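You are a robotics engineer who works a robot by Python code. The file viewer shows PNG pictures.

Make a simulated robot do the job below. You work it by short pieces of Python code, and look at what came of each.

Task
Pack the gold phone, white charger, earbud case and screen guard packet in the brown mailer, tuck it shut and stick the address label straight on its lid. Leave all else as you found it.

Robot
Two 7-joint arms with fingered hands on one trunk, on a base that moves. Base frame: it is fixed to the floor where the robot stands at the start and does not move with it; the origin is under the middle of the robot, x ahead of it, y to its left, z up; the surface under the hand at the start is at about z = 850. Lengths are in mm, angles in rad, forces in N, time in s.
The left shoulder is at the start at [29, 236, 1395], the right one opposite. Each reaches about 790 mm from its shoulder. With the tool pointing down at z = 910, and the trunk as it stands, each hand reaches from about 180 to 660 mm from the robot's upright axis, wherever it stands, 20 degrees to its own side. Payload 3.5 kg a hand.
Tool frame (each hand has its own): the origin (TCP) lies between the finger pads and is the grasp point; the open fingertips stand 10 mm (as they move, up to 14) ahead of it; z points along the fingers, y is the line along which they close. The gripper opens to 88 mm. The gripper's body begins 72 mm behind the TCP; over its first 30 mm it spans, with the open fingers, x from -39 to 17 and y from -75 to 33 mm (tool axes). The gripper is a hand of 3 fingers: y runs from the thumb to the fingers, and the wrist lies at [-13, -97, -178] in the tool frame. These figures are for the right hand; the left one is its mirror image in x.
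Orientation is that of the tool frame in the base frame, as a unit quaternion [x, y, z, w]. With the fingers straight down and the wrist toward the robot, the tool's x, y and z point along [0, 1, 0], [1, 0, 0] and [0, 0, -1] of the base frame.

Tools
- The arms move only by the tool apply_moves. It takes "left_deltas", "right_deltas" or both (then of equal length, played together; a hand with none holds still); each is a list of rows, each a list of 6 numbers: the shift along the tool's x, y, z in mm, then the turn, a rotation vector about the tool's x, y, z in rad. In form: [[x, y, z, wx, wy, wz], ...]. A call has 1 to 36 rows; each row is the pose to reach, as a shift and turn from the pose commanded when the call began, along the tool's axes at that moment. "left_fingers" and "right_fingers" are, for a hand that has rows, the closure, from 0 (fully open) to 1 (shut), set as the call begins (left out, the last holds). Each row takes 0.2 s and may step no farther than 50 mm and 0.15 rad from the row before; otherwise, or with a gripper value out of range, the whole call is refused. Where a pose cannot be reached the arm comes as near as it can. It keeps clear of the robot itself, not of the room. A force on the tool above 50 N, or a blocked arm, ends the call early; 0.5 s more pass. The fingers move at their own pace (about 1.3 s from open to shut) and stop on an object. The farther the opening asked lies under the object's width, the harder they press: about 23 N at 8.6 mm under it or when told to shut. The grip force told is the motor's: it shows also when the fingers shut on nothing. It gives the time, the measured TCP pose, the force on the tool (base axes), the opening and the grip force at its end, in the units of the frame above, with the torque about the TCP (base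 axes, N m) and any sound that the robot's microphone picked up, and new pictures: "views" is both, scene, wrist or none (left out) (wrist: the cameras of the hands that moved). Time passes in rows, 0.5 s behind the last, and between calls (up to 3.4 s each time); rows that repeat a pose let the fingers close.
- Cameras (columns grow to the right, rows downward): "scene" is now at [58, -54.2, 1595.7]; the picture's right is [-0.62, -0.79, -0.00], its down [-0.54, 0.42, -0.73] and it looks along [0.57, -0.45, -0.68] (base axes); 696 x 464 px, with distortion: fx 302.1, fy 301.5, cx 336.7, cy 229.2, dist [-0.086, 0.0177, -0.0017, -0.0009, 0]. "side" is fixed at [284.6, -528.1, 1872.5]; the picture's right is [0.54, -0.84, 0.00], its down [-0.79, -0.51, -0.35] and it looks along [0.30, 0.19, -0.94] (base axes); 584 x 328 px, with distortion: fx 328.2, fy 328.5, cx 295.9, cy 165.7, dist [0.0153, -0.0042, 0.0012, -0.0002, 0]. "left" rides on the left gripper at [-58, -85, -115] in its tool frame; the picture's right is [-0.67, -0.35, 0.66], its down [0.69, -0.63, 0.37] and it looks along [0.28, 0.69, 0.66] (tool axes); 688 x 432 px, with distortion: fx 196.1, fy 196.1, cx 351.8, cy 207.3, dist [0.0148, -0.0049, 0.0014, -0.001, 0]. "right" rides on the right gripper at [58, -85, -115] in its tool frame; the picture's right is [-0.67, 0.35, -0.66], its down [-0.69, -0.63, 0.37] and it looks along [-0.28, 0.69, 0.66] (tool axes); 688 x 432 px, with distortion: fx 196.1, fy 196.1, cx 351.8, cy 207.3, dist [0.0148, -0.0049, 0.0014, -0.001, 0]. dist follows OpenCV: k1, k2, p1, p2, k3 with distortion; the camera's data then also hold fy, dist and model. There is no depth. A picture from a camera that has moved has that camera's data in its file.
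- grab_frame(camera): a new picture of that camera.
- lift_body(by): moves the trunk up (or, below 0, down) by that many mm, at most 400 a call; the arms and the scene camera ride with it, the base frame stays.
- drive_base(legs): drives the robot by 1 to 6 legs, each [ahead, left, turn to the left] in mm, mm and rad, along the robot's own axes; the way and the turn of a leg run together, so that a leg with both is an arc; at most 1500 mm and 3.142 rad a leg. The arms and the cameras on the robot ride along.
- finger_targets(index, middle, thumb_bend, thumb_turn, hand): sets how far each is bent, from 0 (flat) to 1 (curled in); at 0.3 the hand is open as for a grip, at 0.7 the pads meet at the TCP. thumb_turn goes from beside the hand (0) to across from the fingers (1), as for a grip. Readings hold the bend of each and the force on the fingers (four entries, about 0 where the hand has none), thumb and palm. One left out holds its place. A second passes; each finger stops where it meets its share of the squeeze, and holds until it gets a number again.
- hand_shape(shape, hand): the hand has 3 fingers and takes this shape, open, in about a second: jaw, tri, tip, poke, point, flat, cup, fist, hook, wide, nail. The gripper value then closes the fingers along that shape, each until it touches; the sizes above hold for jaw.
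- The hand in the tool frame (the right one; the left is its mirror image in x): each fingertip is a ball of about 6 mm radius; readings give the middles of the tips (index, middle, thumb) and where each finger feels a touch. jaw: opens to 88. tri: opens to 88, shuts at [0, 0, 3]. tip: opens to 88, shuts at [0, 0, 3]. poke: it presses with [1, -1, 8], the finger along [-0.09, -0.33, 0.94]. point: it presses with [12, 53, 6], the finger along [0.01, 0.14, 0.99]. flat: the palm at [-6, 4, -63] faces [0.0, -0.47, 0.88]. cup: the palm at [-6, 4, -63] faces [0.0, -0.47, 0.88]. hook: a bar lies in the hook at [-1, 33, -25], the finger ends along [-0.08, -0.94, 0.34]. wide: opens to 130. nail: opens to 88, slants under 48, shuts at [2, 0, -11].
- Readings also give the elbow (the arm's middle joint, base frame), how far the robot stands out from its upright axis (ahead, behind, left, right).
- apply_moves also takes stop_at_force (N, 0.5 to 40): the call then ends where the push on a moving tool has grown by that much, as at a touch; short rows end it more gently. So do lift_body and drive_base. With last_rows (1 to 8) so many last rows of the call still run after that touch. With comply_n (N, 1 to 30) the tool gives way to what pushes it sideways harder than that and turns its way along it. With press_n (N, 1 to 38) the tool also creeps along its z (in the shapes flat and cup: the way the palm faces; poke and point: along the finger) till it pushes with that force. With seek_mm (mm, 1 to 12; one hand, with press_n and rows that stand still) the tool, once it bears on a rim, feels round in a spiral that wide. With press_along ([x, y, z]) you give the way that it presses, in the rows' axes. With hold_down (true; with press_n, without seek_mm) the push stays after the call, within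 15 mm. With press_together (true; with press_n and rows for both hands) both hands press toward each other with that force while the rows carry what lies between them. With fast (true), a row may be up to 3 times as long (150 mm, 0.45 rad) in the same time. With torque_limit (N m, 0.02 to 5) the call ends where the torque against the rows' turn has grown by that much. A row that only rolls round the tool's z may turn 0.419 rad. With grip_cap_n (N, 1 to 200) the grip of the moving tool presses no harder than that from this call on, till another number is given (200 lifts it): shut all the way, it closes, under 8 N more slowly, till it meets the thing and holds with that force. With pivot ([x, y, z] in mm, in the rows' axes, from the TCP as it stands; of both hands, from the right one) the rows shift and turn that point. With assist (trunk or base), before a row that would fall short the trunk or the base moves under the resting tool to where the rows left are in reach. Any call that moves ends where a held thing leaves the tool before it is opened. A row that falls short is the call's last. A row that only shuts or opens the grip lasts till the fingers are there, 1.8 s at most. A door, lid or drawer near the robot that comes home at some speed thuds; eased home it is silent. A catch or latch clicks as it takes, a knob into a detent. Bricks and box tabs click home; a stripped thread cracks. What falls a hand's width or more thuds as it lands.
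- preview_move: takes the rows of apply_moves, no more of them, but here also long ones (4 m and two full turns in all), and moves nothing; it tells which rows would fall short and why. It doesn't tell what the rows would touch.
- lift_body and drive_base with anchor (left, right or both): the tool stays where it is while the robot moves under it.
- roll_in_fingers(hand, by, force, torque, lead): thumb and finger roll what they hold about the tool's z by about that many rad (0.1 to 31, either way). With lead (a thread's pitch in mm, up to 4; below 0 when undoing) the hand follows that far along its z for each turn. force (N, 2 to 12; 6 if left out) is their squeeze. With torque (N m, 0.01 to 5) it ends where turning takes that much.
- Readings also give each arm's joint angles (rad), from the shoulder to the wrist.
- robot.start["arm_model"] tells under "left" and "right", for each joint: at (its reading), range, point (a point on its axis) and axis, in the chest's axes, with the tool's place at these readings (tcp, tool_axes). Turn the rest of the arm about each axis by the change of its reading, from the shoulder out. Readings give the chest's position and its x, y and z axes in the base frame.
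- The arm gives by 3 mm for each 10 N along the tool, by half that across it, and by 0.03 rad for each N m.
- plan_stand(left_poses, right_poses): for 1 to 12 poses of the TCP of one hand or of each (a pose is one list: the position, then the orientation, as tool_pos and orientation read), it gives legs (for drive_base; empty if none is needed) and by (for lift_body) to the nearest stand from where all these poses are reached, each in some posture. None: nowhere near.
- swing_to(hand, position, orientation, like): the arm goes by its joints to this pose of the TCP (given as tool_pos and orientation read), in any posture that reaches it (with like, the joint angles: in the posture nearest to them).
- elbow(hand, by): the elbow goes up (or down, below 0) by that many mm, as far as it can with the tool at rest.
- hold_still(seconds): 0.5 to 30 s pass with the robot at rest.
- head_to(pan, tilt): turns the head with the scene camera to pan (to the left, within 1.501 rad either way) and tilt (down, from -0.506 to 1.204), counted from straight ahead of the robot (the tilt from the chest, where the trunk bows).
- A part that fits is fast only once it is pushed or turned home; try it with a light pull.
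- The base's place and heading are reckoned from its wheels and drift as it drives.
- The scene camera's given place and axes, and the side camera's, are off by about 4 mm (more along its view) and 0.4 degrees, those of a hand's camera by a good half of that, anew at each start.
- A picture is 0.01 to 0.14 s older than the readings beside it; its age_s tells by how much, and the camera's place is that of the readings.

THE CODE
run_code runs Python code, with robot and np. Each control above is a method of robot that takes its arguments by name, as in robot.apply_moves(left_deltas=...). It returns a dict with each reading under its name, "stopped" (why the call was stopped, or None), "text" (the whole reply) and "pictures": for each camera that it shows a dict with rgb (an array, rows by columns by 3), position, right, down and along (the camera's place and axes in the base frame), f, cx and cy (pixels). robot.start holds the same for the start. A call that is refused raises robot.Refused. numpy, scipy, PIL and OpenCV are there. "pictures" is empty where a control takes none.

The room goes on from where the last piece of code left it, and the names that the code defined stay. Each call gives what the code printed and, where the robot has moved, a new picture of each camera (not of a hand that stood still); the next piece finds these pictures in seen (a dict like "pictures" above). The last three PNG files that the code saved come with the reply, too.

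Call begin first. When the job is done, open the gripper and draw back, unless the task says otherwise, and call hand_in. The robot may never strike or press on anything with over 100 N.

Request:
begin()

```text
The code runs in /workdir/runs/start0.
time_s: 0.0
left_tool_pos: [466.2, -22.7, 1147.8]
left_orientation: [0.707, 0.707, 0.0, -0.001]
left_contact_force: [1.0, 0.0, 0.0]
left_ft_torque: [0.0, 0.01, 0.05]
left_grip_width: 87.7
left_grip_force: 0.0
left_shape: jaw
left_bend: [0.3, 0.3, 0.3, 0.97]
left_finger forces: [0.0, 0.1, 0.1, 0.0, 0.1, 0.0]
left_fingertips: [[-4.9, 48.5, 2.7], [8.8, 50.4, 2.9], [-0.6, -49.9, 1.1]]
left_joint angles: [1.306, 0.456, -1.258, 1.738, 1.311, -1.862, 2.112]
left_elbow: [325.0, 271.9, 1333.2]
right_tool_pos: [329.2, -453.9, 1129.0]
right_orientation: [0.707, 0.707, -0.001, -0.001]
right_contact_force: [0.2, 0.1, 0.1]
right_ft_torque: [0.02, 0.0, 0.01]
right_grip_width: 87.5
right_grip_force: 0.0
right_shape: jaw
right_bend: [0.3, 0.3, 0.3, 0.97]
right_finger forces: [0.1, 0.0, 0.0, 0.0, 0.0, 0.0]
right_fingertips: [[5.5, 50.0, 2.0], [-8.9, 49.9, 3.3], [-0.3, -50.0, 0.9]]
right_joint angles: [-0.354, 1.038, 0.4, 2.159, 1.433, -1.44, 0.653]
right_elbow: [-46.3, -504.9, 1241.7]
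trunk travel left (down, up): [-455.0, 0.0]
robot x, y, heading: [-0.9, 1.4, 0.002]
stands out: [531.0, 230.0, 326.0, 576.0]
chest position: [-27.8, -1.7, 1380.3]
chest axes: [[1.0, 0.0, -0.0014], [0.0, 1.0, 0.0016], [0.0014, -0.0016, 1.0]]
head pan, tilt: [-0.665, 0.752]
at 0 s; pictures: scene, right, left, side
```

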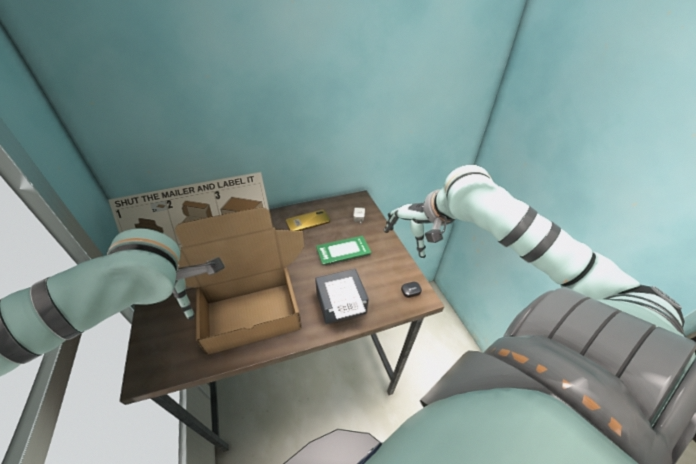

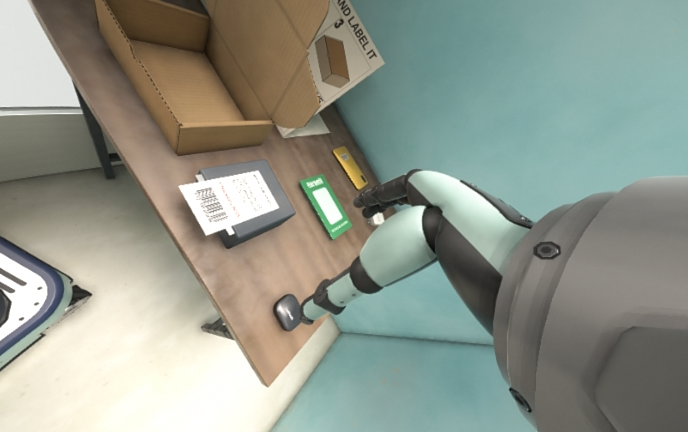

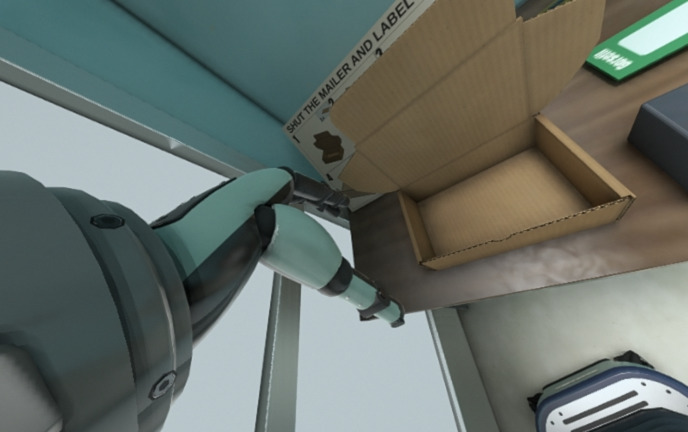

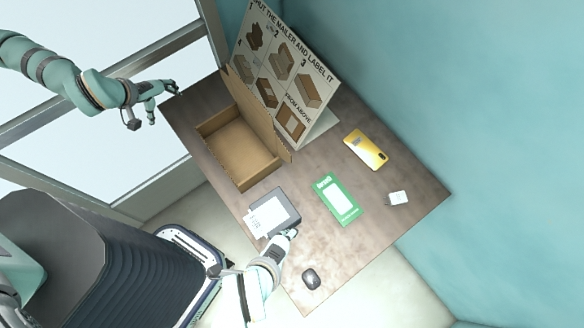

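```python
import os, json
from PIL import Image
print(os.getcwd(), os.listdir('.'))
print(robot.start.keys())
for k,v in robot.start['pictures'].items():
    print(k, {a:(b if a!='rgb' else b.shape) for a,b in v.items()})
print(robot.start['arm_model'])
def up(img, box, s, name):
    im=Image.fromarray(img).crop(box); im=im.resize((int(im.width*s),int(im.height*s)),Image.LANCZOS); im.save(name)
P=robot.start['pictures']
up(P['side']['rgb'],(180,0,460,328),4,'a.png')
up(P['scene']['rgb'],(100,160,460,410),4,'b.png')
up(P['right']['rgb'],(60,0,420,350),3.5,'c.png')
```

```text
/workdir/runs/start0 ['now.json', '.link', '.new', '.mark', '.shown', 'printed.txt', 'pics']
dict_keys(['stopped', 'text', 'time_s', 'left_tool_pos', 'left_orientation', 'left_contact_force', 'left_ft_torque', 'left_grip_width', 'left_grip_force', 'left_shape', 'left_bend', 'left_finger forces', 'left_fingertips', 'left_joint angles', 'left_elbow', 'right_tool_pos', 'right_orientation', 'right_contact_force', 'right_ft_torque', 'right_grip_width', 'right_grip_force', 'right_shape', 'right_bend', 'right_finger forces', 'right_fingertips', 'right_joint angles', 'right_elbow', 'trunk travel left (down, up)', 'robot x, y, heading', 'stands out', 'chest position', 'chest axes', 'head pan, tilt', 'pictures', 'arm_model'])
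scene {'position': array([  58. ,  -54.2, 1595.7]), 'right': array([-6.172e-01, -7.868e-01, -4.000e-04]), 'down': array([-0.5385,  0.4228, -0.7289]), 'along': array([ 0.5736, -0.4496, -0.6847]), 'f': 302.1, 'cx': 336.7, 'cy': 229.2, 'fy': 301.5, 'dist': array([-0.086 ,  0.0177, -0.0017, -0.0009,  0.    ]), 'model': 'radial', 'age_s': 0.036, 'rgb': (464, 696, 3)}
right {'position': array([ 243.6, -396.4, 1243.4]), 'right': array([ 0.35  , -0.671 ,  0.6535]), 'down': array([-0.6299, -0.685 , -0.3661]), 'along': array([ 0.6933, -0.2836, -0.6625]), 'f': 196.1, 'cx': 351.8, 'cy': 207.3, 'fy': 196.1, 'dist': array([ 0.0148, -0.0049,  0.0014, -0.001 ,  0.    ]), 'model': 'radial', 'age_s': 0.04, 'rgb': (432, 688, 3)}
left {'position': array([ 382.7,  -81.9, 1262.6]), 'right': array([-0.3503, -0.6685, -0.6561]), 'down': array([-0.6283,  0.6872, -0.3646]), 'along': array([ 0.6947,  0.2846, -0.6607]), 'f': 196.1, 'cx': 351.8, 'cy': 207.3, 'fy': 196.1, 'dist': array([ 0.0148, -0.0049,  0.0014, -0.001 ,  0.    ]), 'model': 'radial', 'age_s': 0.02, 'rgb': (432, 688, 3)}
side {'position': array([ 284.6, -528.1, 1872.5]), 'right': array([ 0.5425, -0.8401,  0.    ]), 'down': array([-0.7858, -0.5074, -0.3537]), 'along': array([ 0.2971,  0.1919, -0.9354]), 'f': 328.2, 'cx': 295.9, 'cy': 165.7, 'fy': 328.5, 'dist': array([ 0.0153, -0.0042,  0.0012, -0.0002,  0.    ]), 'model': 'radial', 'age_s': 0.08, 'rgb': (328, 584, 3)}
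{'left': {'at': [1.30498, 0.45483, -1.25856, 1.73817, 1.31074, -1.86209, 2.11255], 'range': [[-1.15192, 2.96706], [-0.40143, 2.56563], [-2.56563, 2.56563], [0.03491, 2.51327], [-2.86234, 2.86234], [-2.86234, 2.86234], [-3.00197, 3.00197]], 'point': [[38.2, 175.2, 0.9], [57.4, 238.3, 14.9], [143.5, 258.5, -3.3], [351.0, 277.5, -46.7], [384.7, 187.9, -52.2], [396.4, -6.2, -51.3], [429.6, -6.3, -95.2]], 'axis': [[0.0004, -0.9558, -0.294], [0.2615, -0.2837, 0.9226], [-0.9536, -0.2237, 0.2015], [-0.203, -0.0165, -0.979], [-0.0604, 0.9982, -0.0042], [-0.8932, 0.4468, -0.0498], [-0.6035, 0.0018, 0.7974]], 'slides': [False, False, False, False, False, False, False], 'tcp': [493.7, -19.2, -228.9], 'tool_axes': [[0.0005, 1.0, -0.0019], [1.0, -0.0005, 0.0021], [0.0021, -0.0019, -1.0]]}, 'right': {'at': [-0.35448, 1.03847, 0.40038, 2.15862, 1.43222, -1.43937, 0.65275], 'range': [[-1.15192, 2.96706], [-0.40143, 2.56563], [-2.56563, 2.56563], [0.03491, 2.51327], [-2.86234, 2.86234], [-2.86234, 2.86234], [-3.00197, 3.00197]], 'point': [[38.2, -170.8, 1.5], [31.3, -237.8, 2.7], [8.1, -314.5, -39.1], [-18.3, -502.0, -136.1], [76.5, -506.7, -122.2], [258.6, -463.3, -69.6], [291.7, -463.4, -113.5]], 'axis': [[-0.0004, -0.9549, 0.297], [-0.9383, 0.1031, 0.3302], [-0.256, -0.8488, -0.4626], [-0.1516, -0.4374, 0.8864], [0.9365, 0.2234, 0.2704], [0.7215, -0.6876, -0.0809], [0.6028, -0.001, -0.7979]], 'slides': [False, False, False, False, False, False, False], 'tcp': [355.7, -450.9, -247.4], 'tool_axes': [[-0.0006, 1.0, -0.0017], [1.0, 0.0006, 0.0012], [0.0012, -0.0017, -1.0]]}}
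at 0 s; pictures: a.png, b.png, c.png
```

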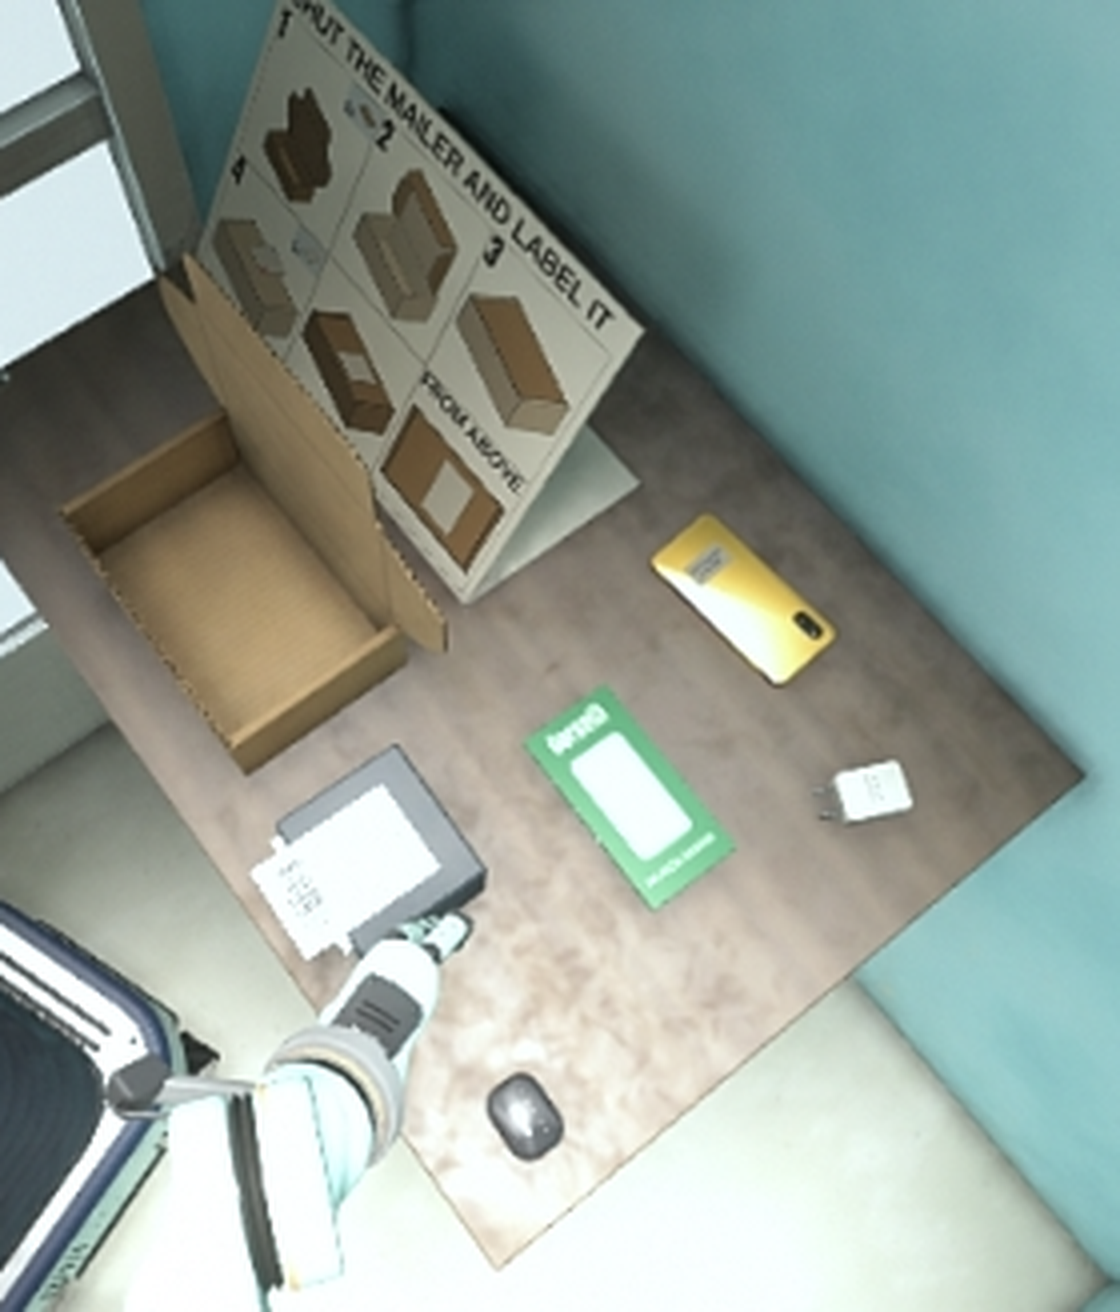

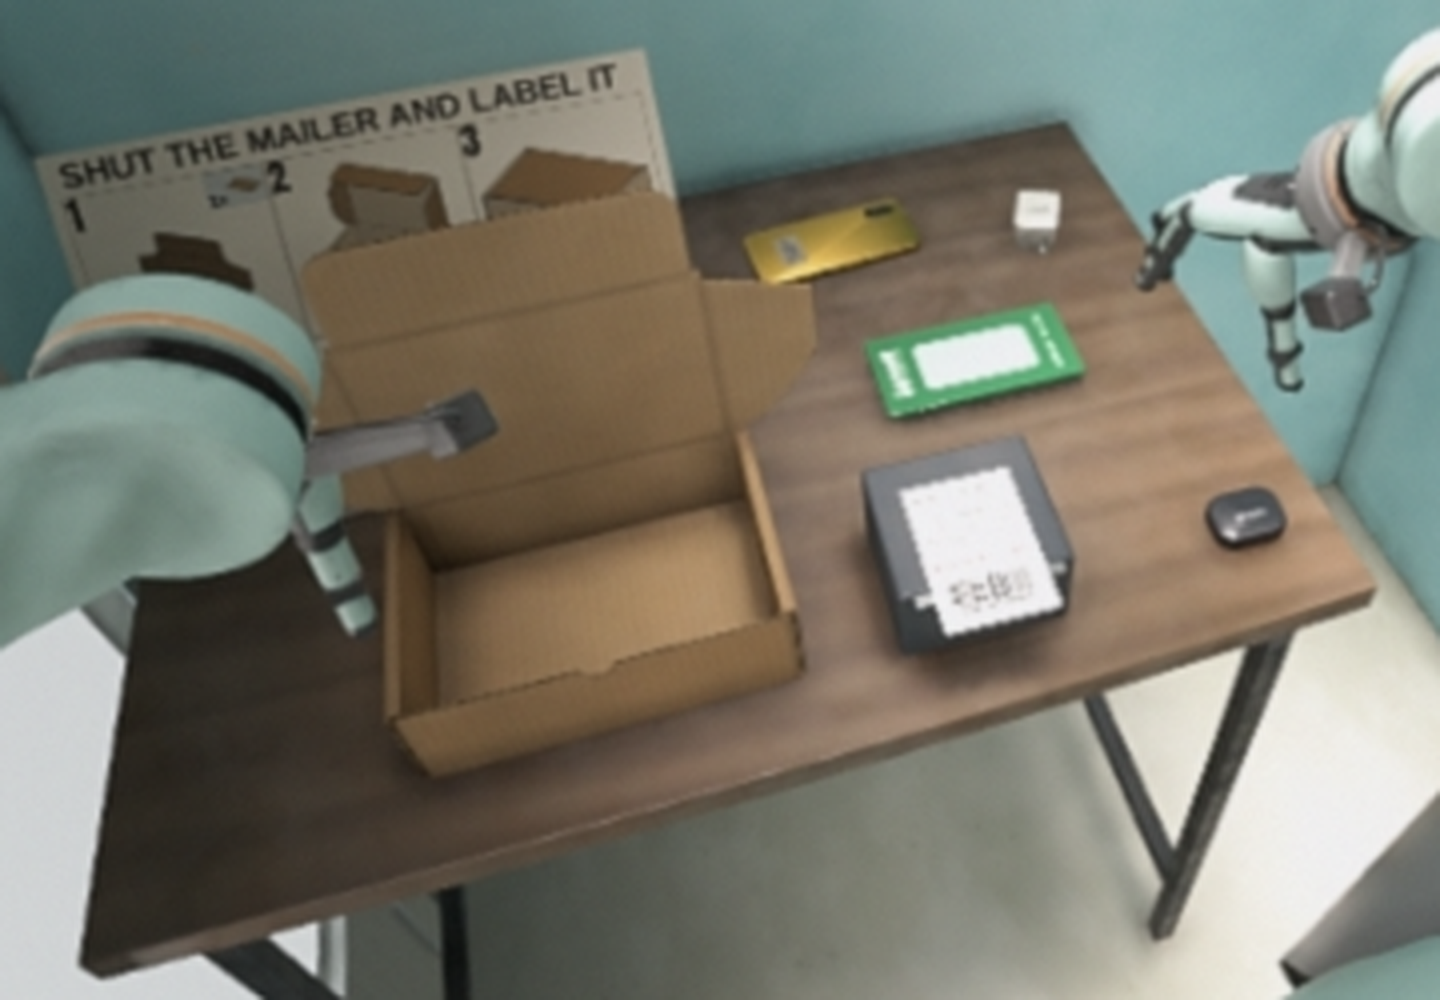

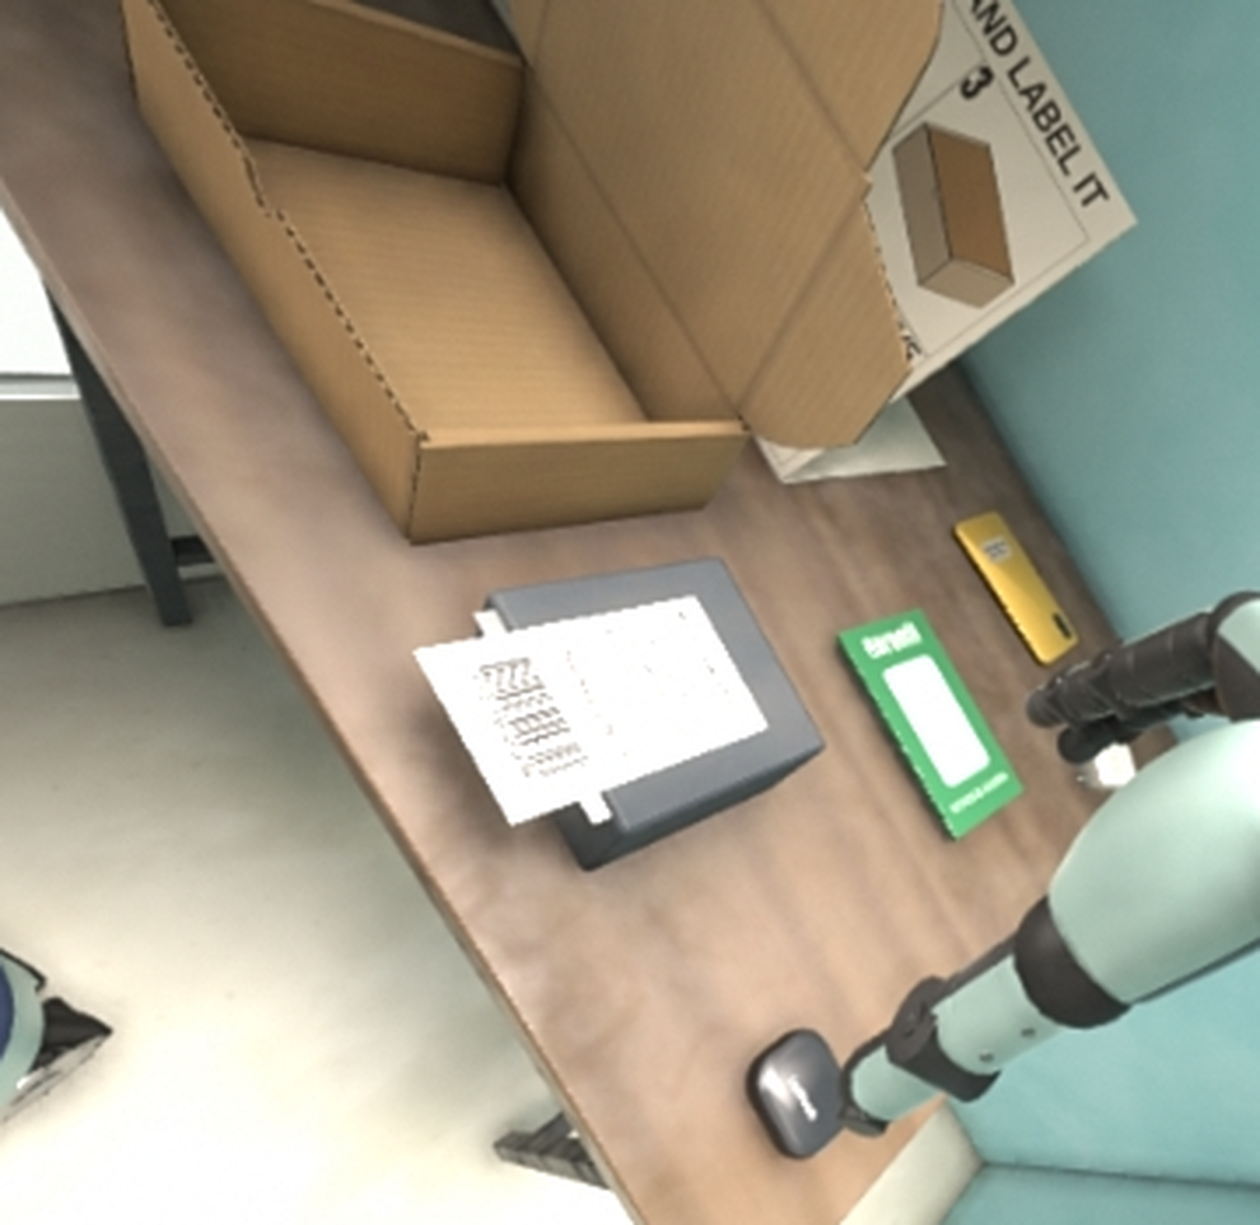

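```python
import cv2, time
from scipy.spatial.transform import Rotation as Rot
np.set_printoptions(precision=1, suppress=True, linewidth=160)
def K_(c): return np.array([[c['f'],0,c['cx']],[0,c.get('fy',c['f']),c['cy']],[0,0,1.]])
def Rc(c): return np.array([c['right'],c['down'],c['along']],float)
def ray(c,u,v):
    p=cv2.undistortPointsIter(np.array([[[u,v]]],float),K_(c),np.array(c['dist'],float),None,None,(3,100,1e-9))[0,0]
    d=Rc(c).T@np.array([p[0],p[1],1.]); return np.array(c['position'],float),d/np.linalg.norm(d)
def onz(c,u,v,z):
    o,d=ray(c,u,v); return o+d*(z-o[2])/d[2]
def onplane(c,u,v,p0,n):
    o,d=ray(c,u,v); return o+d*((np.array(p0)-o)@n)/(d@n)
def proj(c,X):
    X=np.atleast_2d(np.array(X,float)); Xc=(X-np.array(c['position']))@Rc(c).T
    p,_=cv2.projectPoints(Xc,np.zeros(3),np.zeros(3),K_(c),np.array(c['dist'],float)); return p[:,0]
def tri(*obs):
    A=np.zeros((3,3));b=np.zeros(3);rs=[]
    for c,u,v in obs:
        o,d=ray(c,u,v);M=np.eye(3)-np.outer(d,d);A+=M;b+=M@o;rs.append((o,M))
    X=np.linalg.solve(A,b); return X,np.array([np.linalg.norm(M@(X-o)) for o,M in rs])
S0=P
def sa(x,y): return (P['side'],180+(x+.5)/4-.5,(y+.5)/4-.5)
def sb(x,y): return (P['scene'],100+(x+.5)/4-.5,160+(y+.5)/4-.5)
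def sc(x,y): return (P['right'],60+(x+.5)/3.5-.5,(y+.5)/3.5-.5)
pts={
'table near right':[sa(498,1268),sb(1375,590),(P['right'],268,385)],
'table far right':[sa(1084,775),sb(1065,122)],
'box FR top':[sa(232,742),sb(795,612),sc(420,436)],
'box FR bot':[sa(248,773),sb(803,672),sc(412,543)],
'box FL top':[sa(62,514),sb(390,720),(P['left'],421,264)],
'box BR top':[sa(396,626),sb(745,432),sc(745,425)],
'box BL top':[sa(222,414),sb(392,512),sc(524,66)],
'lid R fold':[sb(697,272),sc(866,177)],
'packet c1':[sa(525,741),sb(888,415),sc(837,635)],
'packet c2':[sa(606,686),sb(866,340),sc(919,609)],
'packet c3':[sa(735,848),sb(1052,303),sc(1024,788)],
'packet c4':[sa(657,908),sb(1084,372),sc(957,838)],
'phone c1':[sa(650,562),sb(767,283),sc(953,525)],
'phone c2':[sa(710,513),sb(742,237),sc(996,512)],
'phone c3':[sa(840,635),sb(897,196),sc(1080,645)],
'phone c4':[sa(780,686),sb(921,240),sc(1044,665)],
'charger':[sa(872,790),sb(1037,208)],
'case':[sa(525,1114),sb(1246,513),sc(800,1092)],
'label c1':[sa(251,873),sb(946,636),sc(414,651)],
'label c2':[sa(309,958),sb(1063,608),sc(513,826)],
'label c3':[sa(441,865),sb(1008,466),sc(767,726)],
'label c4':[sa(383,785),sb(900,490),sc(695,597)],
'poster TR':[sa(645,328),sb(645,50),sc(1137,222)],
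'poster BR':[sa(464,603),sc(783,484)],
'poster back':[sa(639,483),sc(945,464)],
}
for k,o in pts.items(): print(k,*tri(*o))
print(onz(*sb(85,965),850), onz(*sb(135,585),850))
```

```text
table near right [ 238.3 -586.4  846.6] [1.4 1.6 2.2]
table far right [ 799.3 -789.3  848.1] [1.6 1.6]
box FR top [ 434.4 -225.1  932. ] [3.3 2.  1.5]
box FR bot [ 435.1 -225.7  852.1] [2.9 1.1 2.8]
box FL top [514.1   2.4 934.3] [2.  1.9 3.7]
box BR top [ 579.1 -277.3  933.2] [4.  2.2 2.9]
box BL top [662.2 -50.6 931.1] [4.3 1.8 3.9]
lid R fold [ 586.4 -269.6 1084.8] [0.6 0.6]
packet c1 [ 575.4 -399.6  862.6] [2.5 1.3 2.9]
packet c2 [ 649.2 -430.3  867.9] [2.  1.5 2.3]
packet c3 [ 587.5 -581.7  869.9] [1.8 0.8 1.1]
packet c4 [ 516.2 -554.9  861.7] [2.4 0.7 2.5]
phone c1 [ 767.4 -404.6  860.4] [3.  2.  2.4]
phone c2 [ 840.2 -423.8  854.9] [2.2 0.9 2.4]
phone c3 [ 797.9 -571.8  855.1] [4.  1.9 4.5]
phone c4 [ 730.5 -549.6  857.1] [2.4 2.  3.1]
charger [ 683.8 -648.   878.6] [0.9 0.9]
case [ 333.4 -547.3  868.5] [2.3 0.6 2.5]
label c1 [ 365.1 -293.   925. ] [2.1 0.1 2. ]
label c2 [ 336.9 -363.9  923.2] [3.1 1.  2.4]
label c3 [ 442.2 -406.6  927.9] [3.2 1.1 2.2]
label c4 [ 471.3 -336.7  926.6] [1.9 0.9 2.2]
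poster TR [ 796.1 -346.1 1113.9] [3.8 2.4 1.8]
poster BR [ 655.2 -292.4  850.1] [4.8 4.8]
poster back [ 834.1 -357.7  850.9] [3.1 3.1]
[530.3 216.8 850. ] [790.8 128.9 850. ]
at 0 s; pictures: none, as the robot has not moved
```

```python
r=robot.head_to(pan=0.7,tilt=0.75); H1=r['pictures']['scene']; Image.fromarray(H1['rgb']).save('a.png')
r=robot.head_to(pan=-1.45,tilt=0.75); H2=r['pictures']['scene']; Image.fromarray(H2['rgb']).save('b.png')
r=robot.head_to(pan=0.0,tilt=1.1); H3=r['pictures']['scene']
print(r['text'])
```

```text
time_s: 6.3
left_tool_pos: [466.5, -22.7, 1147.8]
left_orientation: [0.707, 0.707, 0.0, -0.002]
left_contact_force: [0.6, -1.1, 0.0]
left_ft_torque: [-0.01, 0.02, 0.0]
left_grip_width: 87.7
left_grip_force: 0.0
left_shape: jaw
left_bend: [0.3, 0.3, 0.3, 0.97]
left_finger forces: [0.0, 0.0, 0.0, 0.1, 0.0, 0.1]
left_fingertips: [[-4.9, 48.5, 2.7], [8.8, 50.4, 2.9], [-0.6, -49.9, 1.1]]
left_joint angles: [1.306, 0.454, -1.258, 1.737, 1.312, -1.862, 2.11]
left_elbow: [325.0, 271.9, 1333.2]
right_tool_pos: [328.8, -453.8, 1129.2]
right_orientation: [0.707, 0.707, -0.001, -0.001]
right_contact_force: [-0.1, -0.1, 0.0]
right_ft_torque: [0.02, 0.01, -0.01]
right_grip_width: 87.5
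right_grip_force: 0.0
right_shape: jaw
right_bend: [0.3, 0.3, 0.3, 0.97]
right_finger forces: [0.0, 0.0, 0.1, 0.0, 0.0, 0.1]
right_fingertips: [[5.5, 50.0, 2.0], [-8.9, 49.9, 3.3], [-0.3, -50.0, 0.9]]
right_joint angles: [-0.356, 1.038, 0.401, 2.159, 1.435, -1.44, 0.653]
right_elbow: [-46.3, -504.9, 1241.7]
trunk travel left (down, up): [-455.0, 0.0]
robot x, y, heading: [-0.9, 1.4, 0.002]
stands out: [531.0, 230.0, 326.0, 576.0]
chest position: [-27.7, -1.7, 1380.3]
chest axes: [[1.0, 0.0, -0.0014], [0.0, 1.0, 0.0016], [0.0014, -0.0016, 1.0]]
head pan, tilt: [0.0, 1.098]
at 6 s; pictures: scene, side, a.png, b.png
```

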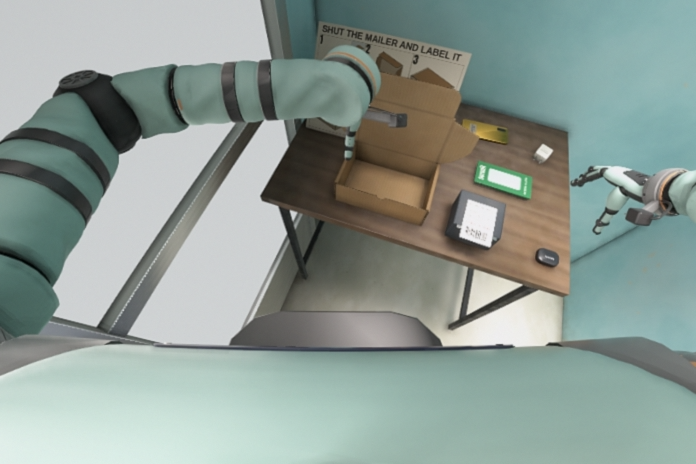

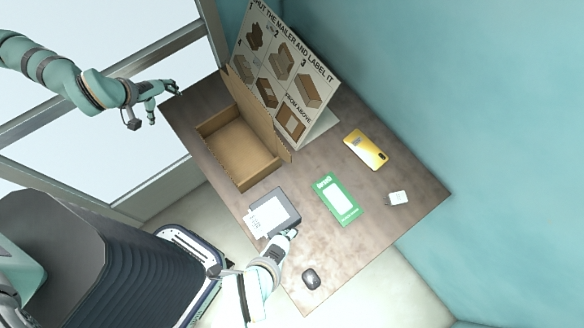

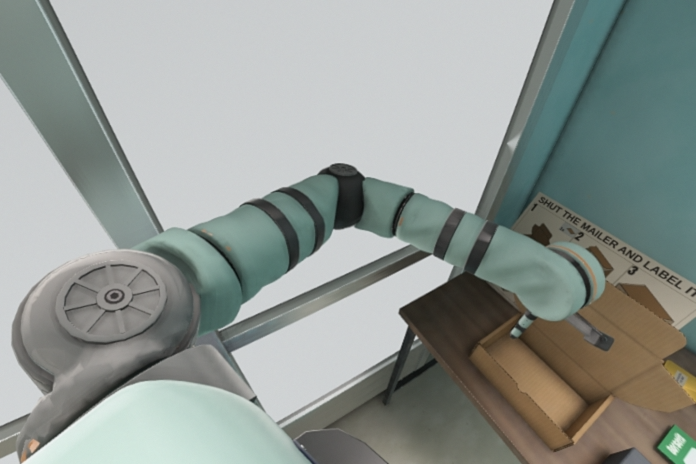

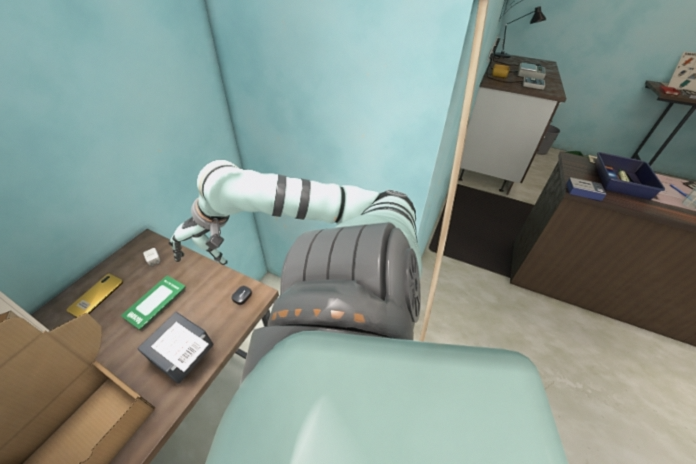

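```python
th=np.radians(-19.6)
U=np.array([np.cos(th),np.sin(th),0]);V=np.array([-np.sin(th),np.cos(th),0]);Z=np.array([0,0,1.])
T=np.array([U,V,Z])  # base->table
def t_(X): return T@np.array(X,float)
def b_(X): return T.T@np.array(X,float)
for k,o in pts.items(): print(k,t_(tri(*o)[0]))
print('left wall foot',t_(onz(H3,281,310,0)),t_(onz(H3,297,272,0)),t_(onz(H1,335,420,0)),t_(onz(H1,385,390,0)))
print('right corner',t_(onz(H2,268,273,0)),t_(onz(H3,563,300,0)),t_(onz(H3,562,335,0)), t_(onz(P['right'],340,333,0)),t_(onz(P['right'],280,420,0)))
print('back wall foot', t_(onz(P['side'],460,322,0)),t_(onz(P['side'],400,250,0)))
print('table legs',t_(onz(H3,305,277,0)),t_(onz(H3,450,328,0)))
print('base front', t_(onz(P['side'],228,265,50)),t_(onz(P['right'],90,294,50)), tri((P['side'],234,264),(P['right'],91,294)))
print(tri((P['side'],182,226),(P['left'],540,420)))
print(robot.plan_stand(right_poses=[[784,-488,860,*Rot.from_matrix(np.array([V,U,-Z]).T).as_quat()]]))
```

```text
table near right [ 421.1 -472.5  846.6]
table far right [1017.7 -475.5  848.1]
box FR top [484.8 -66.3 932. ]
box FR bot [485.6 -66.6 852.1]
box FL top [483.5 174.8 934.3]
box BR top [638.6 -67.  933.2]
box BL top [640.8 174.5 931.1]
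lid R fold [ 642.9  -57.3 1084.8]
packet c1 [ 676.1 -183.4  862.6]
packet c2 [ 755.9 -187.6  867.9]
packet c3 [ 748.6 -350.9  869.9]
packet c4 [ 672.4 -349.6  861.7]
phone c1 [ 858.7 -123.7  860.4]
phone c2 [ 933.6 -117.4  854.9]
phone c3 [ 943.5 -271.   855.1]
phone c4 [ 872.5 -272.7  857.1]
charger [ 861.5 -381.1  878.6]
case [ 497.7 -403.7  868.5]
label c1 [ 442.3 -153.5  925. ]
label c2 [ 439.4 -229.8  923.2]
label c3 [ 553.  -234.7  927.9]
label c4 [ 556.9 -159.1  926.6]
poster TR [ 866.1  -58.9 1113.9]
poster BR [715.3 -55.7 850.1]
poster back [905.7 -57.2 850.9]
left wall foot [265.7 400.5   0. ] [485.5 402.7   0. ] [220.9 405.9   0. ] [505.4 397.3   0. ]
right corner [ 1008.  -1010.4     0. ] [  807.9 -1024.7     0. ] [  613.2 -1025.5     0. ] [ 1006.9 -1022.2     0. ] [  517.5 -1028.9     0. ]
back wall foot [ 1023.2 -1034.1     0. ] [1030.4 -588.1    0. ]
table legs [473.8 350.8   0. ] [ 464.9 -447.6    0. ]
base front [235.7 -82.4  50. ] [264.  -99.4  50. ] (array([ 220.8, -210.6,  203.5]), array([1.1, 1.1]))
(array([208.6, 138.6, 215.3]), array([27., 27.]))
{'stopped': None, 'text': 'legs: [[150.0, -150.0, 0.0]]\nby: -300.0', 'legs': [[150.0, -150.0, 0.0]], 'by': -300.0, 'pictures': {}}
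at 6 s; pictures: scene, side
```

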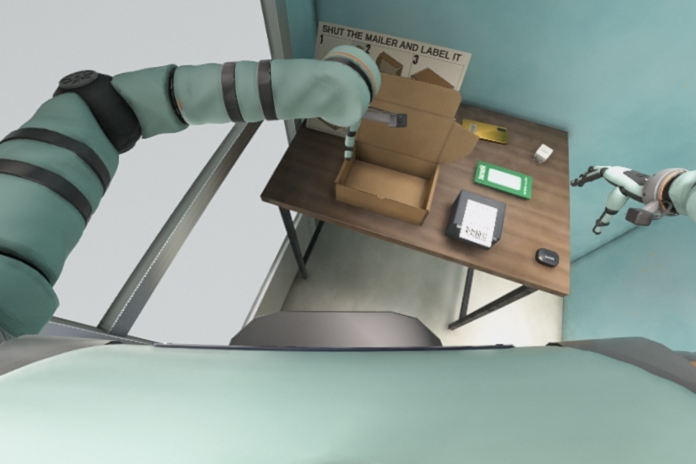

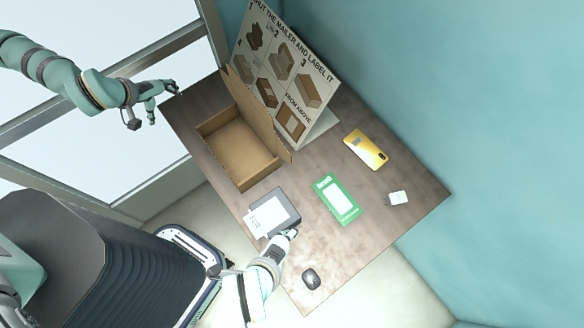

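```python
last=r
def upd(r):
    global last
    last=r; return r
def hp(h,r=None):
    r=r or last
    return np.array(r[h+'_tool_pos'],float), Rot.from_quat(r[h+'_orientation']).as_matrix()
def st(h=None,r=None):
    r=r or last
    for h in ([h] if h else ['left','right']):
        p,R=hp(h,r); pt=t_(p); Rt=T@R
        print(h,'T',pt,'y',np.round(Rt[:,1],3).tolist(),'z',np.round(Rt[:,2],3).tolist(),'F',t_(r[h+'_contact_force']),'w',r[h+'_grip_width'],'gf',r[h+'_grip_force'],'elb',t_(r[h+'_elbow']),'q',r[h+'_joint angles'])
    if r.get('stopped'): print('STOPPED:',r['stopped'])
    for k in r:
        if 'sound' in k: print(k,r[k])
r=upd(robot.drive_base(legs=[[0,-60,0],[0,0,th-0.002],[100,-90,0]]))
print(r['text']); st()
r=upd(robot.head_to(pan=0.0,tilt=0.9))
```

```text
time_s: 9.9
left_tool_pos: [495.8, -359.1, 1147.9]
left_orientation: [0.819, 0.574, 0.001, -0.002]
left_contact_force: [0.6, -0.1, 0.3]
left_ft_torque: [0.0, -0.03, -0.02]
left_grip_width: 87.8
left_grip_force: 0.0
left_shape: jaw
left_bend: [0.3, 0.3, 0.3, 0.97]
left_finger forces: [0.0, 0.0, 0.0, 0.1, 0.0, 0.0]
left_fingertips: [[-4.9, 48.5, 2.7], [8.8, 50.4, 2.9], [-0.6, -49.9, 1.1]]
left_joint angles: [1.306, 0.456, -1.258, 1.74, 1.312, -1.864, 2.114]
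left_elbow: [458.5, -27.6, 1334.4]
right_tool_pos: [217.9, -717.9, 1127.0]
right_orientation: [0.818, 0.575, 0.0, -0.004]
right_contact_force: [-0.6, 1.0, -0.5]
right_ft_torque: [-0.05, 0.01, 0.0]
right_grip_width: 87.6
right_grip_force: 0.1
right_shape: jaw
right_bend: [0.3, 0.3, 0.3, 0.97]
right_finger forces: [0.0, 0.0, 0.0, 0.0, 0.0, 0.0]
right_fingertips: [[5.5, 50.0, 2.0], [-8.9, 49.9, 3.3], [-0.3, -50.0, 0.9]]
right_joint angles: [-0.356, 1.04, 0.403, 2.161, 1.435, -1.44, 0.654]
right_elbow: [-154.5, -633.6, 1243.0]
trunk travel left (down, up): [-455.0, 0.0]
robot x, y, heading: [64.7, -178.1, -0.343]
stands out: [533.0, 262.0, 323.0, 578.0]
chest position: [37.0, -172.2, 1380.3]
chest axes: [[0.9406, -0.3394, -0.004], [0.3394, 0.9406, 0.0037], [0.0025, -0.0049, 1.0]]
head pan, tilt: [0.0, 1.098]
left T [ 587.5 -172.  1147.9] y [1.0, -0.006, -0.002] z [-0.002, 0.004, -1.0] F [0.6 0.1 0.3] w 87.8 gf 0.0 elb [ 441.2  127.8 1334.4] q [1.306, 0.456, -1.258, 1.74, 1.312, -1.864, 2.114]
right T [ 446.1 -603.2 1127. ] y [1.0, -0.003, -0.007] z [-0.007, 0.005, -1.0] F [-0.9  0.7 -0.5] w 87.6 gf 0.1 elb [  67.  -648.7 1243. ] q [-0.356, 1.04, 0.403, 2.161, 1.435, -1.44, 0.654]
at 11 s; pictures: scene, right, left, side
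```

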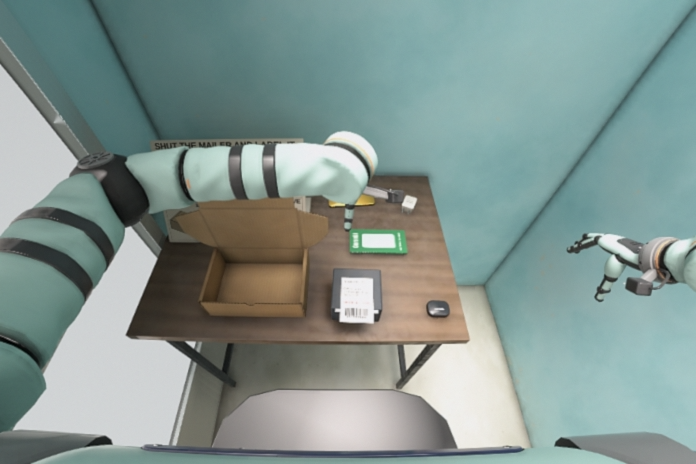

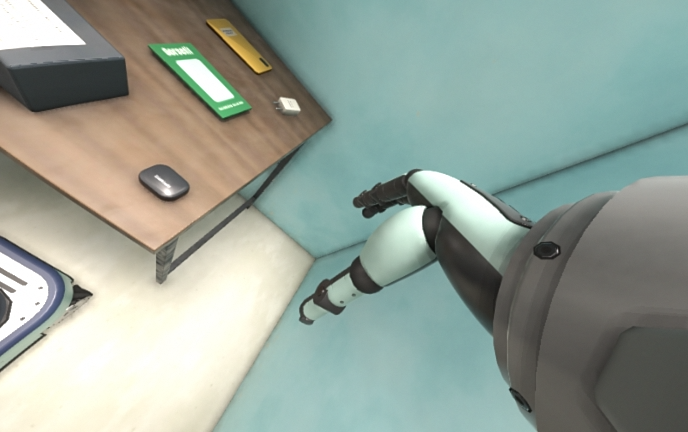

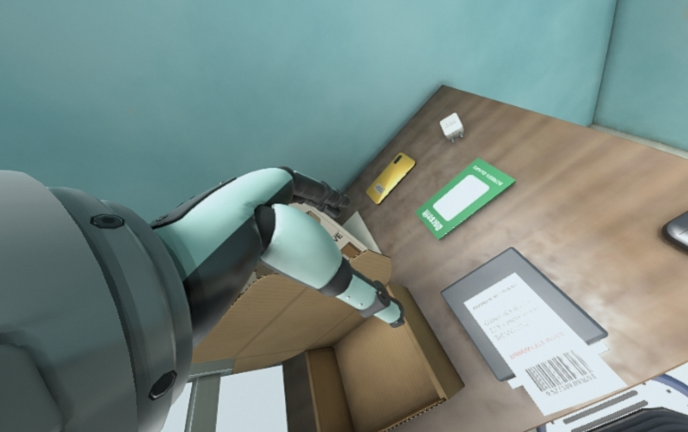

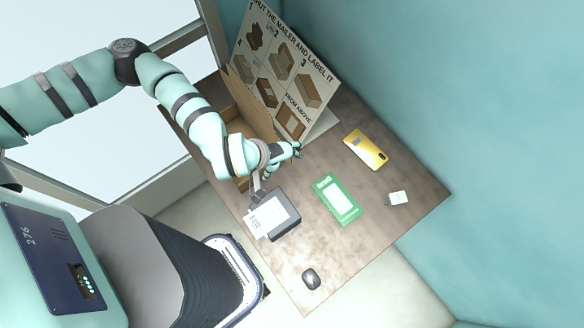

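```python
from scipy.optimize import least_squares
AM=robot.start['arm_model']
def fk(h,q,r=None,full=False):
    r=r or last
    m=AM[h]; R=np.eye(3); t=np.zeros(3); pts_=[]
    for i in range(7):
        a=np.array(m['axis'][i]);a/=np.linalg.norm(a);p=np.array(m['point'][i])
        pts_.append(R@p+t)
        Ri=Rot.from_rotvec(a*(q[i]-m['at'][i])).as_matrix()
        t=t+R@(p-Ri@p); R=R@Ri
    tcp=R@np.array(m['tcp'])+t; Rt=R@np.array(m['tool_axes']).T
    C=np.array(r['chest axes']).T; c=np.array(r['chest position'])
    P_=t_(C@tcp+c); RR=T@C@Rt
    if full: return P_,RR,np.array([t_(C@p+c) for p in pts_])
    return P_,RR
for h in ['left','right']:
    print(fk(h,last[h+'_joint angles'],full=True))
c=seen['scene']
for z in [900,1000,1100,1200]:
    print(z,t_(onz(c,283,390,z)),t_(onz(c,412,390,z)), proj(seen['side'],[onz(c,283,390,z),onz(c,412,390,z)]))
up(seen['side']['rgb'],(0,140,320,328),4,'a.png')
up(seen['left']['rgb'],(420,220,688,432),4,'b.png')
print(robot.preview_move(right_deltas=[[300,200,0,0,0,0]]))
```

```text
(array([ 581.4, -168.2, 1150.8]), array([[ 0.,  1.,  0.],
       [ 1., -0.,  0.],
       [ 0.,  0., -1.]]), array([[ 126.4,   27.8, 1381.1],
       [ 145.9,   90.8, 1395.1],
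       [ 232.1,  110.6, 1376.9],
       [ 439.6,  128.5, 1333.5],
       [ 473.2,   38.9, 1327.9],
       [ 484.5, -155.2, 1328.6],
       [ 517.6, -155.4, 1284.7]]))
(array([ 441. , -599.4, 1131.6]), array([[ 0.,  1., -0.],
       [ 1., -0.,  0.],
       [ 0., -0., -1.]]), array([[ 124.9, -318.2, 1381.3],
       [ 117.8, -385.1, 1382.4],
       [  94.2, -461.6, 1340.5],
       [  67. , -648.9, 1243.2],
       [ 161.7, -654.2, 1257. ],
       [ 344.1, -611.9, 1309.6],
       [ 377.2, -612. , 1265.6]]))
900 [299.9 -35.7 900. ] [ 297.7 -303.2  900. ] [[182.4 217.8]
 [231.4 295. ]]
1000 [ 283.  -52. 1000.] [ 281.1 -280.4 1000. ] [[167.9 218.8]
 [213.3 292.1]]
1100 [ 266.1  -68.3 1100. ] [ 264.5 -257.6 1100. ] [[149.5 220. ]
 [190.6 288.4]]
1200 [ 249.2  -84.6 1200. ] [ 247.9 -234.7 1200. ] [[125.6 221.6]
 [161.3 283.8]]
{'stopped': None, 'text': 'every row is in reach\nright fingertips at the last pose, as now bent (base frame): [[553.0, -511.0, 1129.0], [549.0, -525.0, 1128.0], [458.0, -482.0, 1130.0]]', 'every row is in reach': '', 'right fingertips at the last pose, as now bent (base frame)': [[553.0, -511.0, 1129.0], [549.0, -525.0, 1128.0], [458.0, -482.0, 1130.0]], 'pictures': {}}
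at 11 s; pictures: scene, side, a.png, b.png
```

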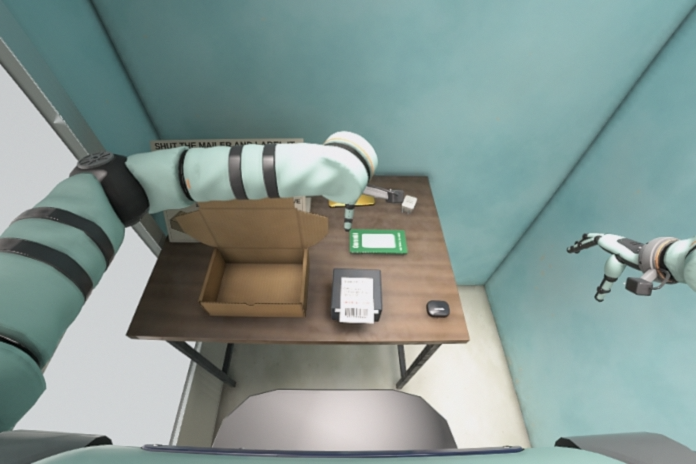

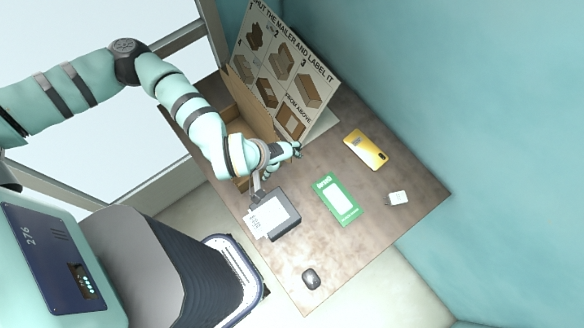

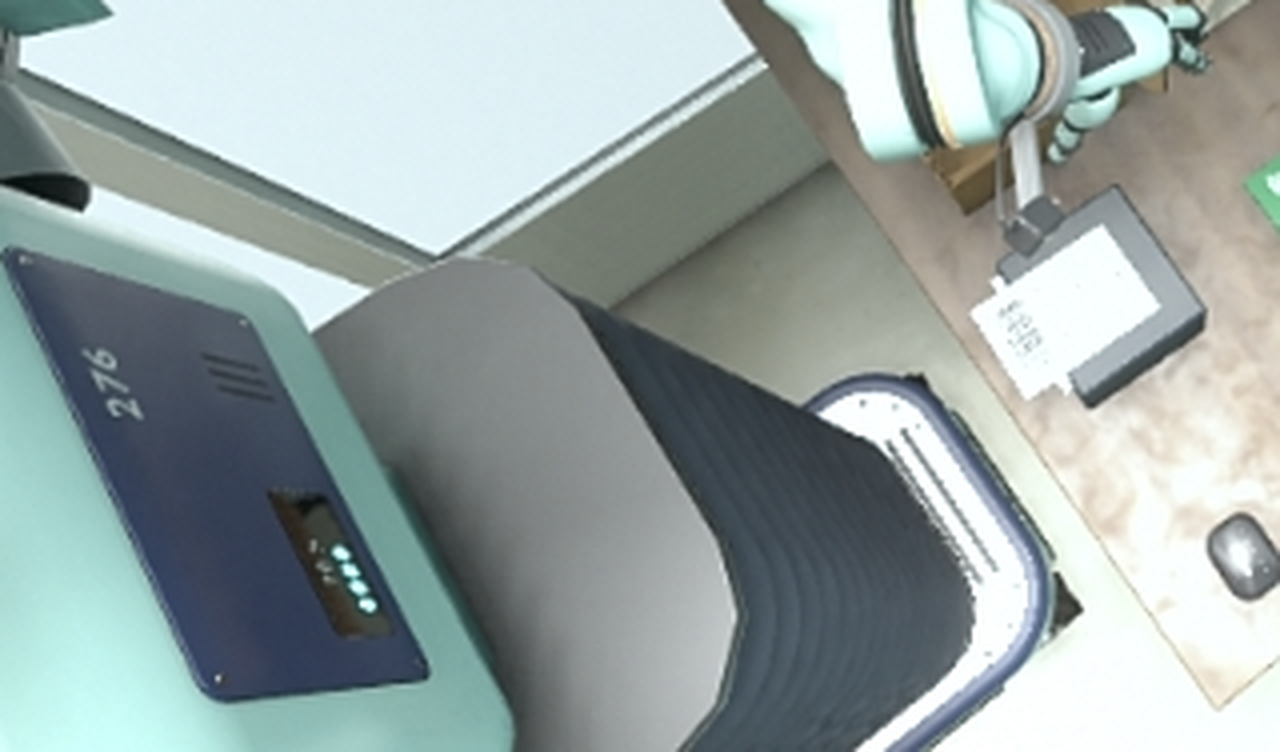

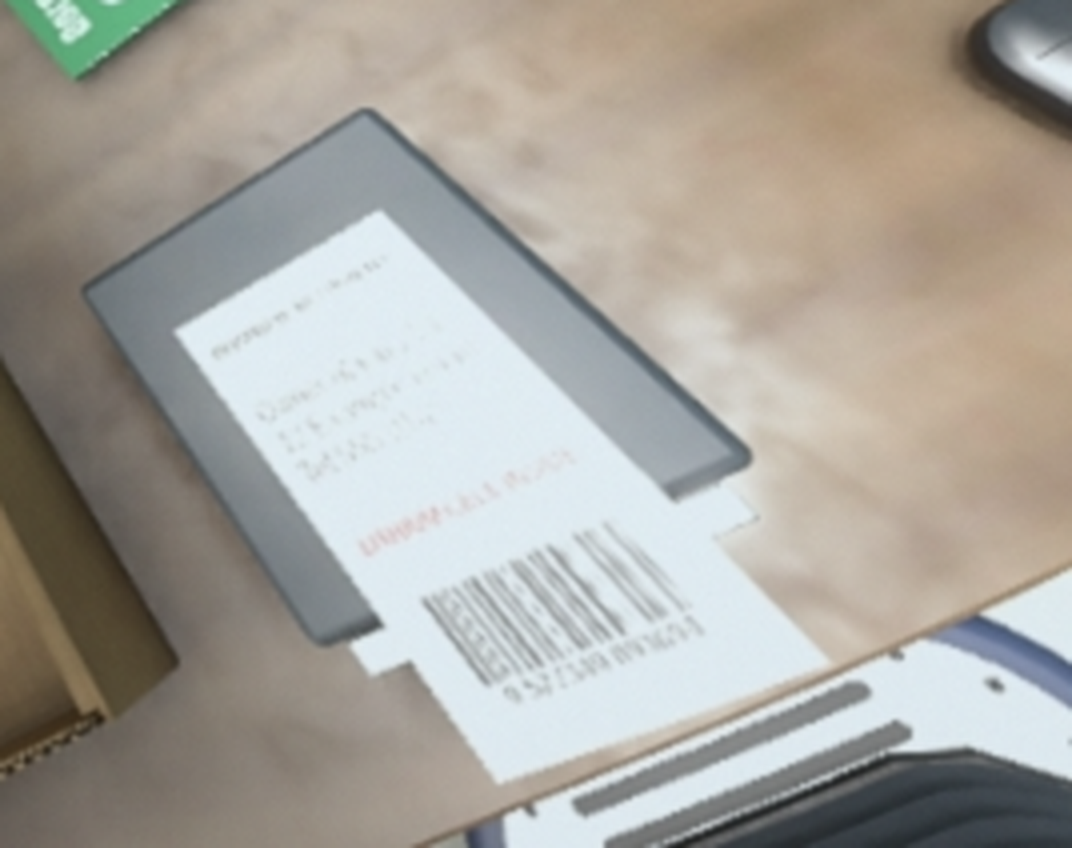

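```python
from scipy.spatial.transform import Slerp
RD=np.array([[0,1,0],[1,0,0],[0,0,-1.]]).T  # tool down, wrist to robot (table frame)
def rx(a): return Rot.from_euler('x',a,degrees=True).as_matrix()
def ry(a): return Rot.from_euler('y',a,degrees=True).as_matrix()
def rz(a): return Rot.from_euler('z',a,degrees=True).as_matrix()
def tp(h,r=None):
    p,R=hp(h,r); return t_(p),T@R
def nsteps(p0,R0,p1,R1,step,astep):
    return max(1,int(np.ceil(np.linalg.norm(p1-p0)/step)),int(np.ceil(Rot.from_matrix(R0.T@R1).magnitude()/astep)))
def interp(p0,R0,p1,R1,n):
    rv=Rot.from_matrix(R0.T@R1).as_rotvec()
    return [(p0+(p1-p0)*k/n,R0@Rot.from_rotvec(rv*k/n).as_matrix()) for k in range(1,n+1)]
def path(h,wps,step=30,astep=0.1):
    p,R=tp(h); out=[]
    for w in wps:
        p1=p if w[0] is None else np.array(w[0],float); R1=R if w[1] is None else w[1]
        out+=interp(p,R,p1,R1,nsteps(p,R,p1,R1,w[2] if len(w)>2 else step,astep)); p,R=p1,R1
    return out
def rows(h,poses,base=None):
    p0,R0=base or tp(h)
    return [[*map(float,R0.T@(p-p0)),*map(float,Rot.from_matrix(R0.T@R).as_rotvec())] for p,R in poses]
def pv(h,wps):
    rr=rows(h,path(h,wps,step=60,astep=0.3)); return robot.preview_move(**{h+'_deltas':rr[:36]})['text']
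def go(h,wps,f=None,step=30,astep=0.1,hold=0,quiet=False,**kw):
    ps=path(h,wps,step,astep); ps+= [ps[-1]]*hold
    while ps:
        a={h+'_deltas':rows(h,ps[:36])}; ps=ps[36:]
        if f is not None: a[h+'_fingers']=f
        r=upd(robot.apply_moves(**a,**kw))
        if r['stopped']: break
    if not quiet: st(h); extra(r)
    return r
KNOWN=('time_s','left_','right_','trunk travel','robot x','stands out','chest','head pan')
def extra(r):
    for l in r['text'].split('\n'):
        if not l.startswith(KNOWN): print('  >>',l)
def rel(h,d,n=None,f=None,step=10,hold=0,quiet=False,**kw):
    p,R=tp(h); d=np.array(d,float); n=n or max(1,int(np.ceil(np.linalg.norm(d)/step)))
    rr=[[*map(float,R.T@d*k/n),0,0,0] for k in range(1,n+1)]; rr+=[rr[-1]]*hold
    a={h+'_deltas':rr}
    if f is not None: a[h+'_fingers']=f
    r=upd(robot.apply_moves(**a,**kw))
    if not quiet: st(h); extra(r)
    return r
def grab(c):
    r=robot.grab_frame(camera=c); return r['pictures'][c]
print(pv('left',[((450,30,1200),RD)]))
go('left',[((520,-150,1200),RD),((450,30,1200),RD)])
r=upd(robot.elbow(hand='left',by=-150)); st('left'); extra(r)
```

```text
left hand would fall short: row 5 (row 5: joint 4 at its end (1 is at the shoulder); short by 31.0 mm and 0.0 rad; another posture of the arm reaches the last pose; with assist the robot looks for a place from which the rows are in reach)
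left fingertips at the last pose, as now bent (base frame): [[477.0, -144.0, 1200.0], [483.0, -131.0, 1199.0], [386.0, -107.0, 1201.0]]
left T [ 464.6   -2.2 1200.9] y [1.0, 0.001, -0.002] z [-0.002, -0.006, -1.0] F [-0.2 -0.2 -0.8] w 87.6 gf 0.0 elb [ 356.6  278.  1275.3] q [0.845, 0.874, -0.747, 2.51, 1.7, -2.454, 2.337]
  >> left hand out of reach, approached as far as the arm can: row 9 (row 9: joint 4 at its end (1 is at the shoulder); short by 6.0 mm and 0.0 rad)
  >> left joints allow a turn about the tool's z of: [2.793, -0.349]
left T [ 464.5   -2.6 1200.8] y [1.0, 0.001, -0.005] z [-0.005, -0.007, -1.0] F [-0.1 -0.3 -0.6] w 87.6 gf 0.0 elb [ 342.9  249.7 1219. ] q [0.693, 0.693, -0.581, 2.501, 1.881, -2.833, 2.454]
  >> left hand out of reach, approached as far as the arm can: row 1
at 14 s; pictures: scene, left, side
```

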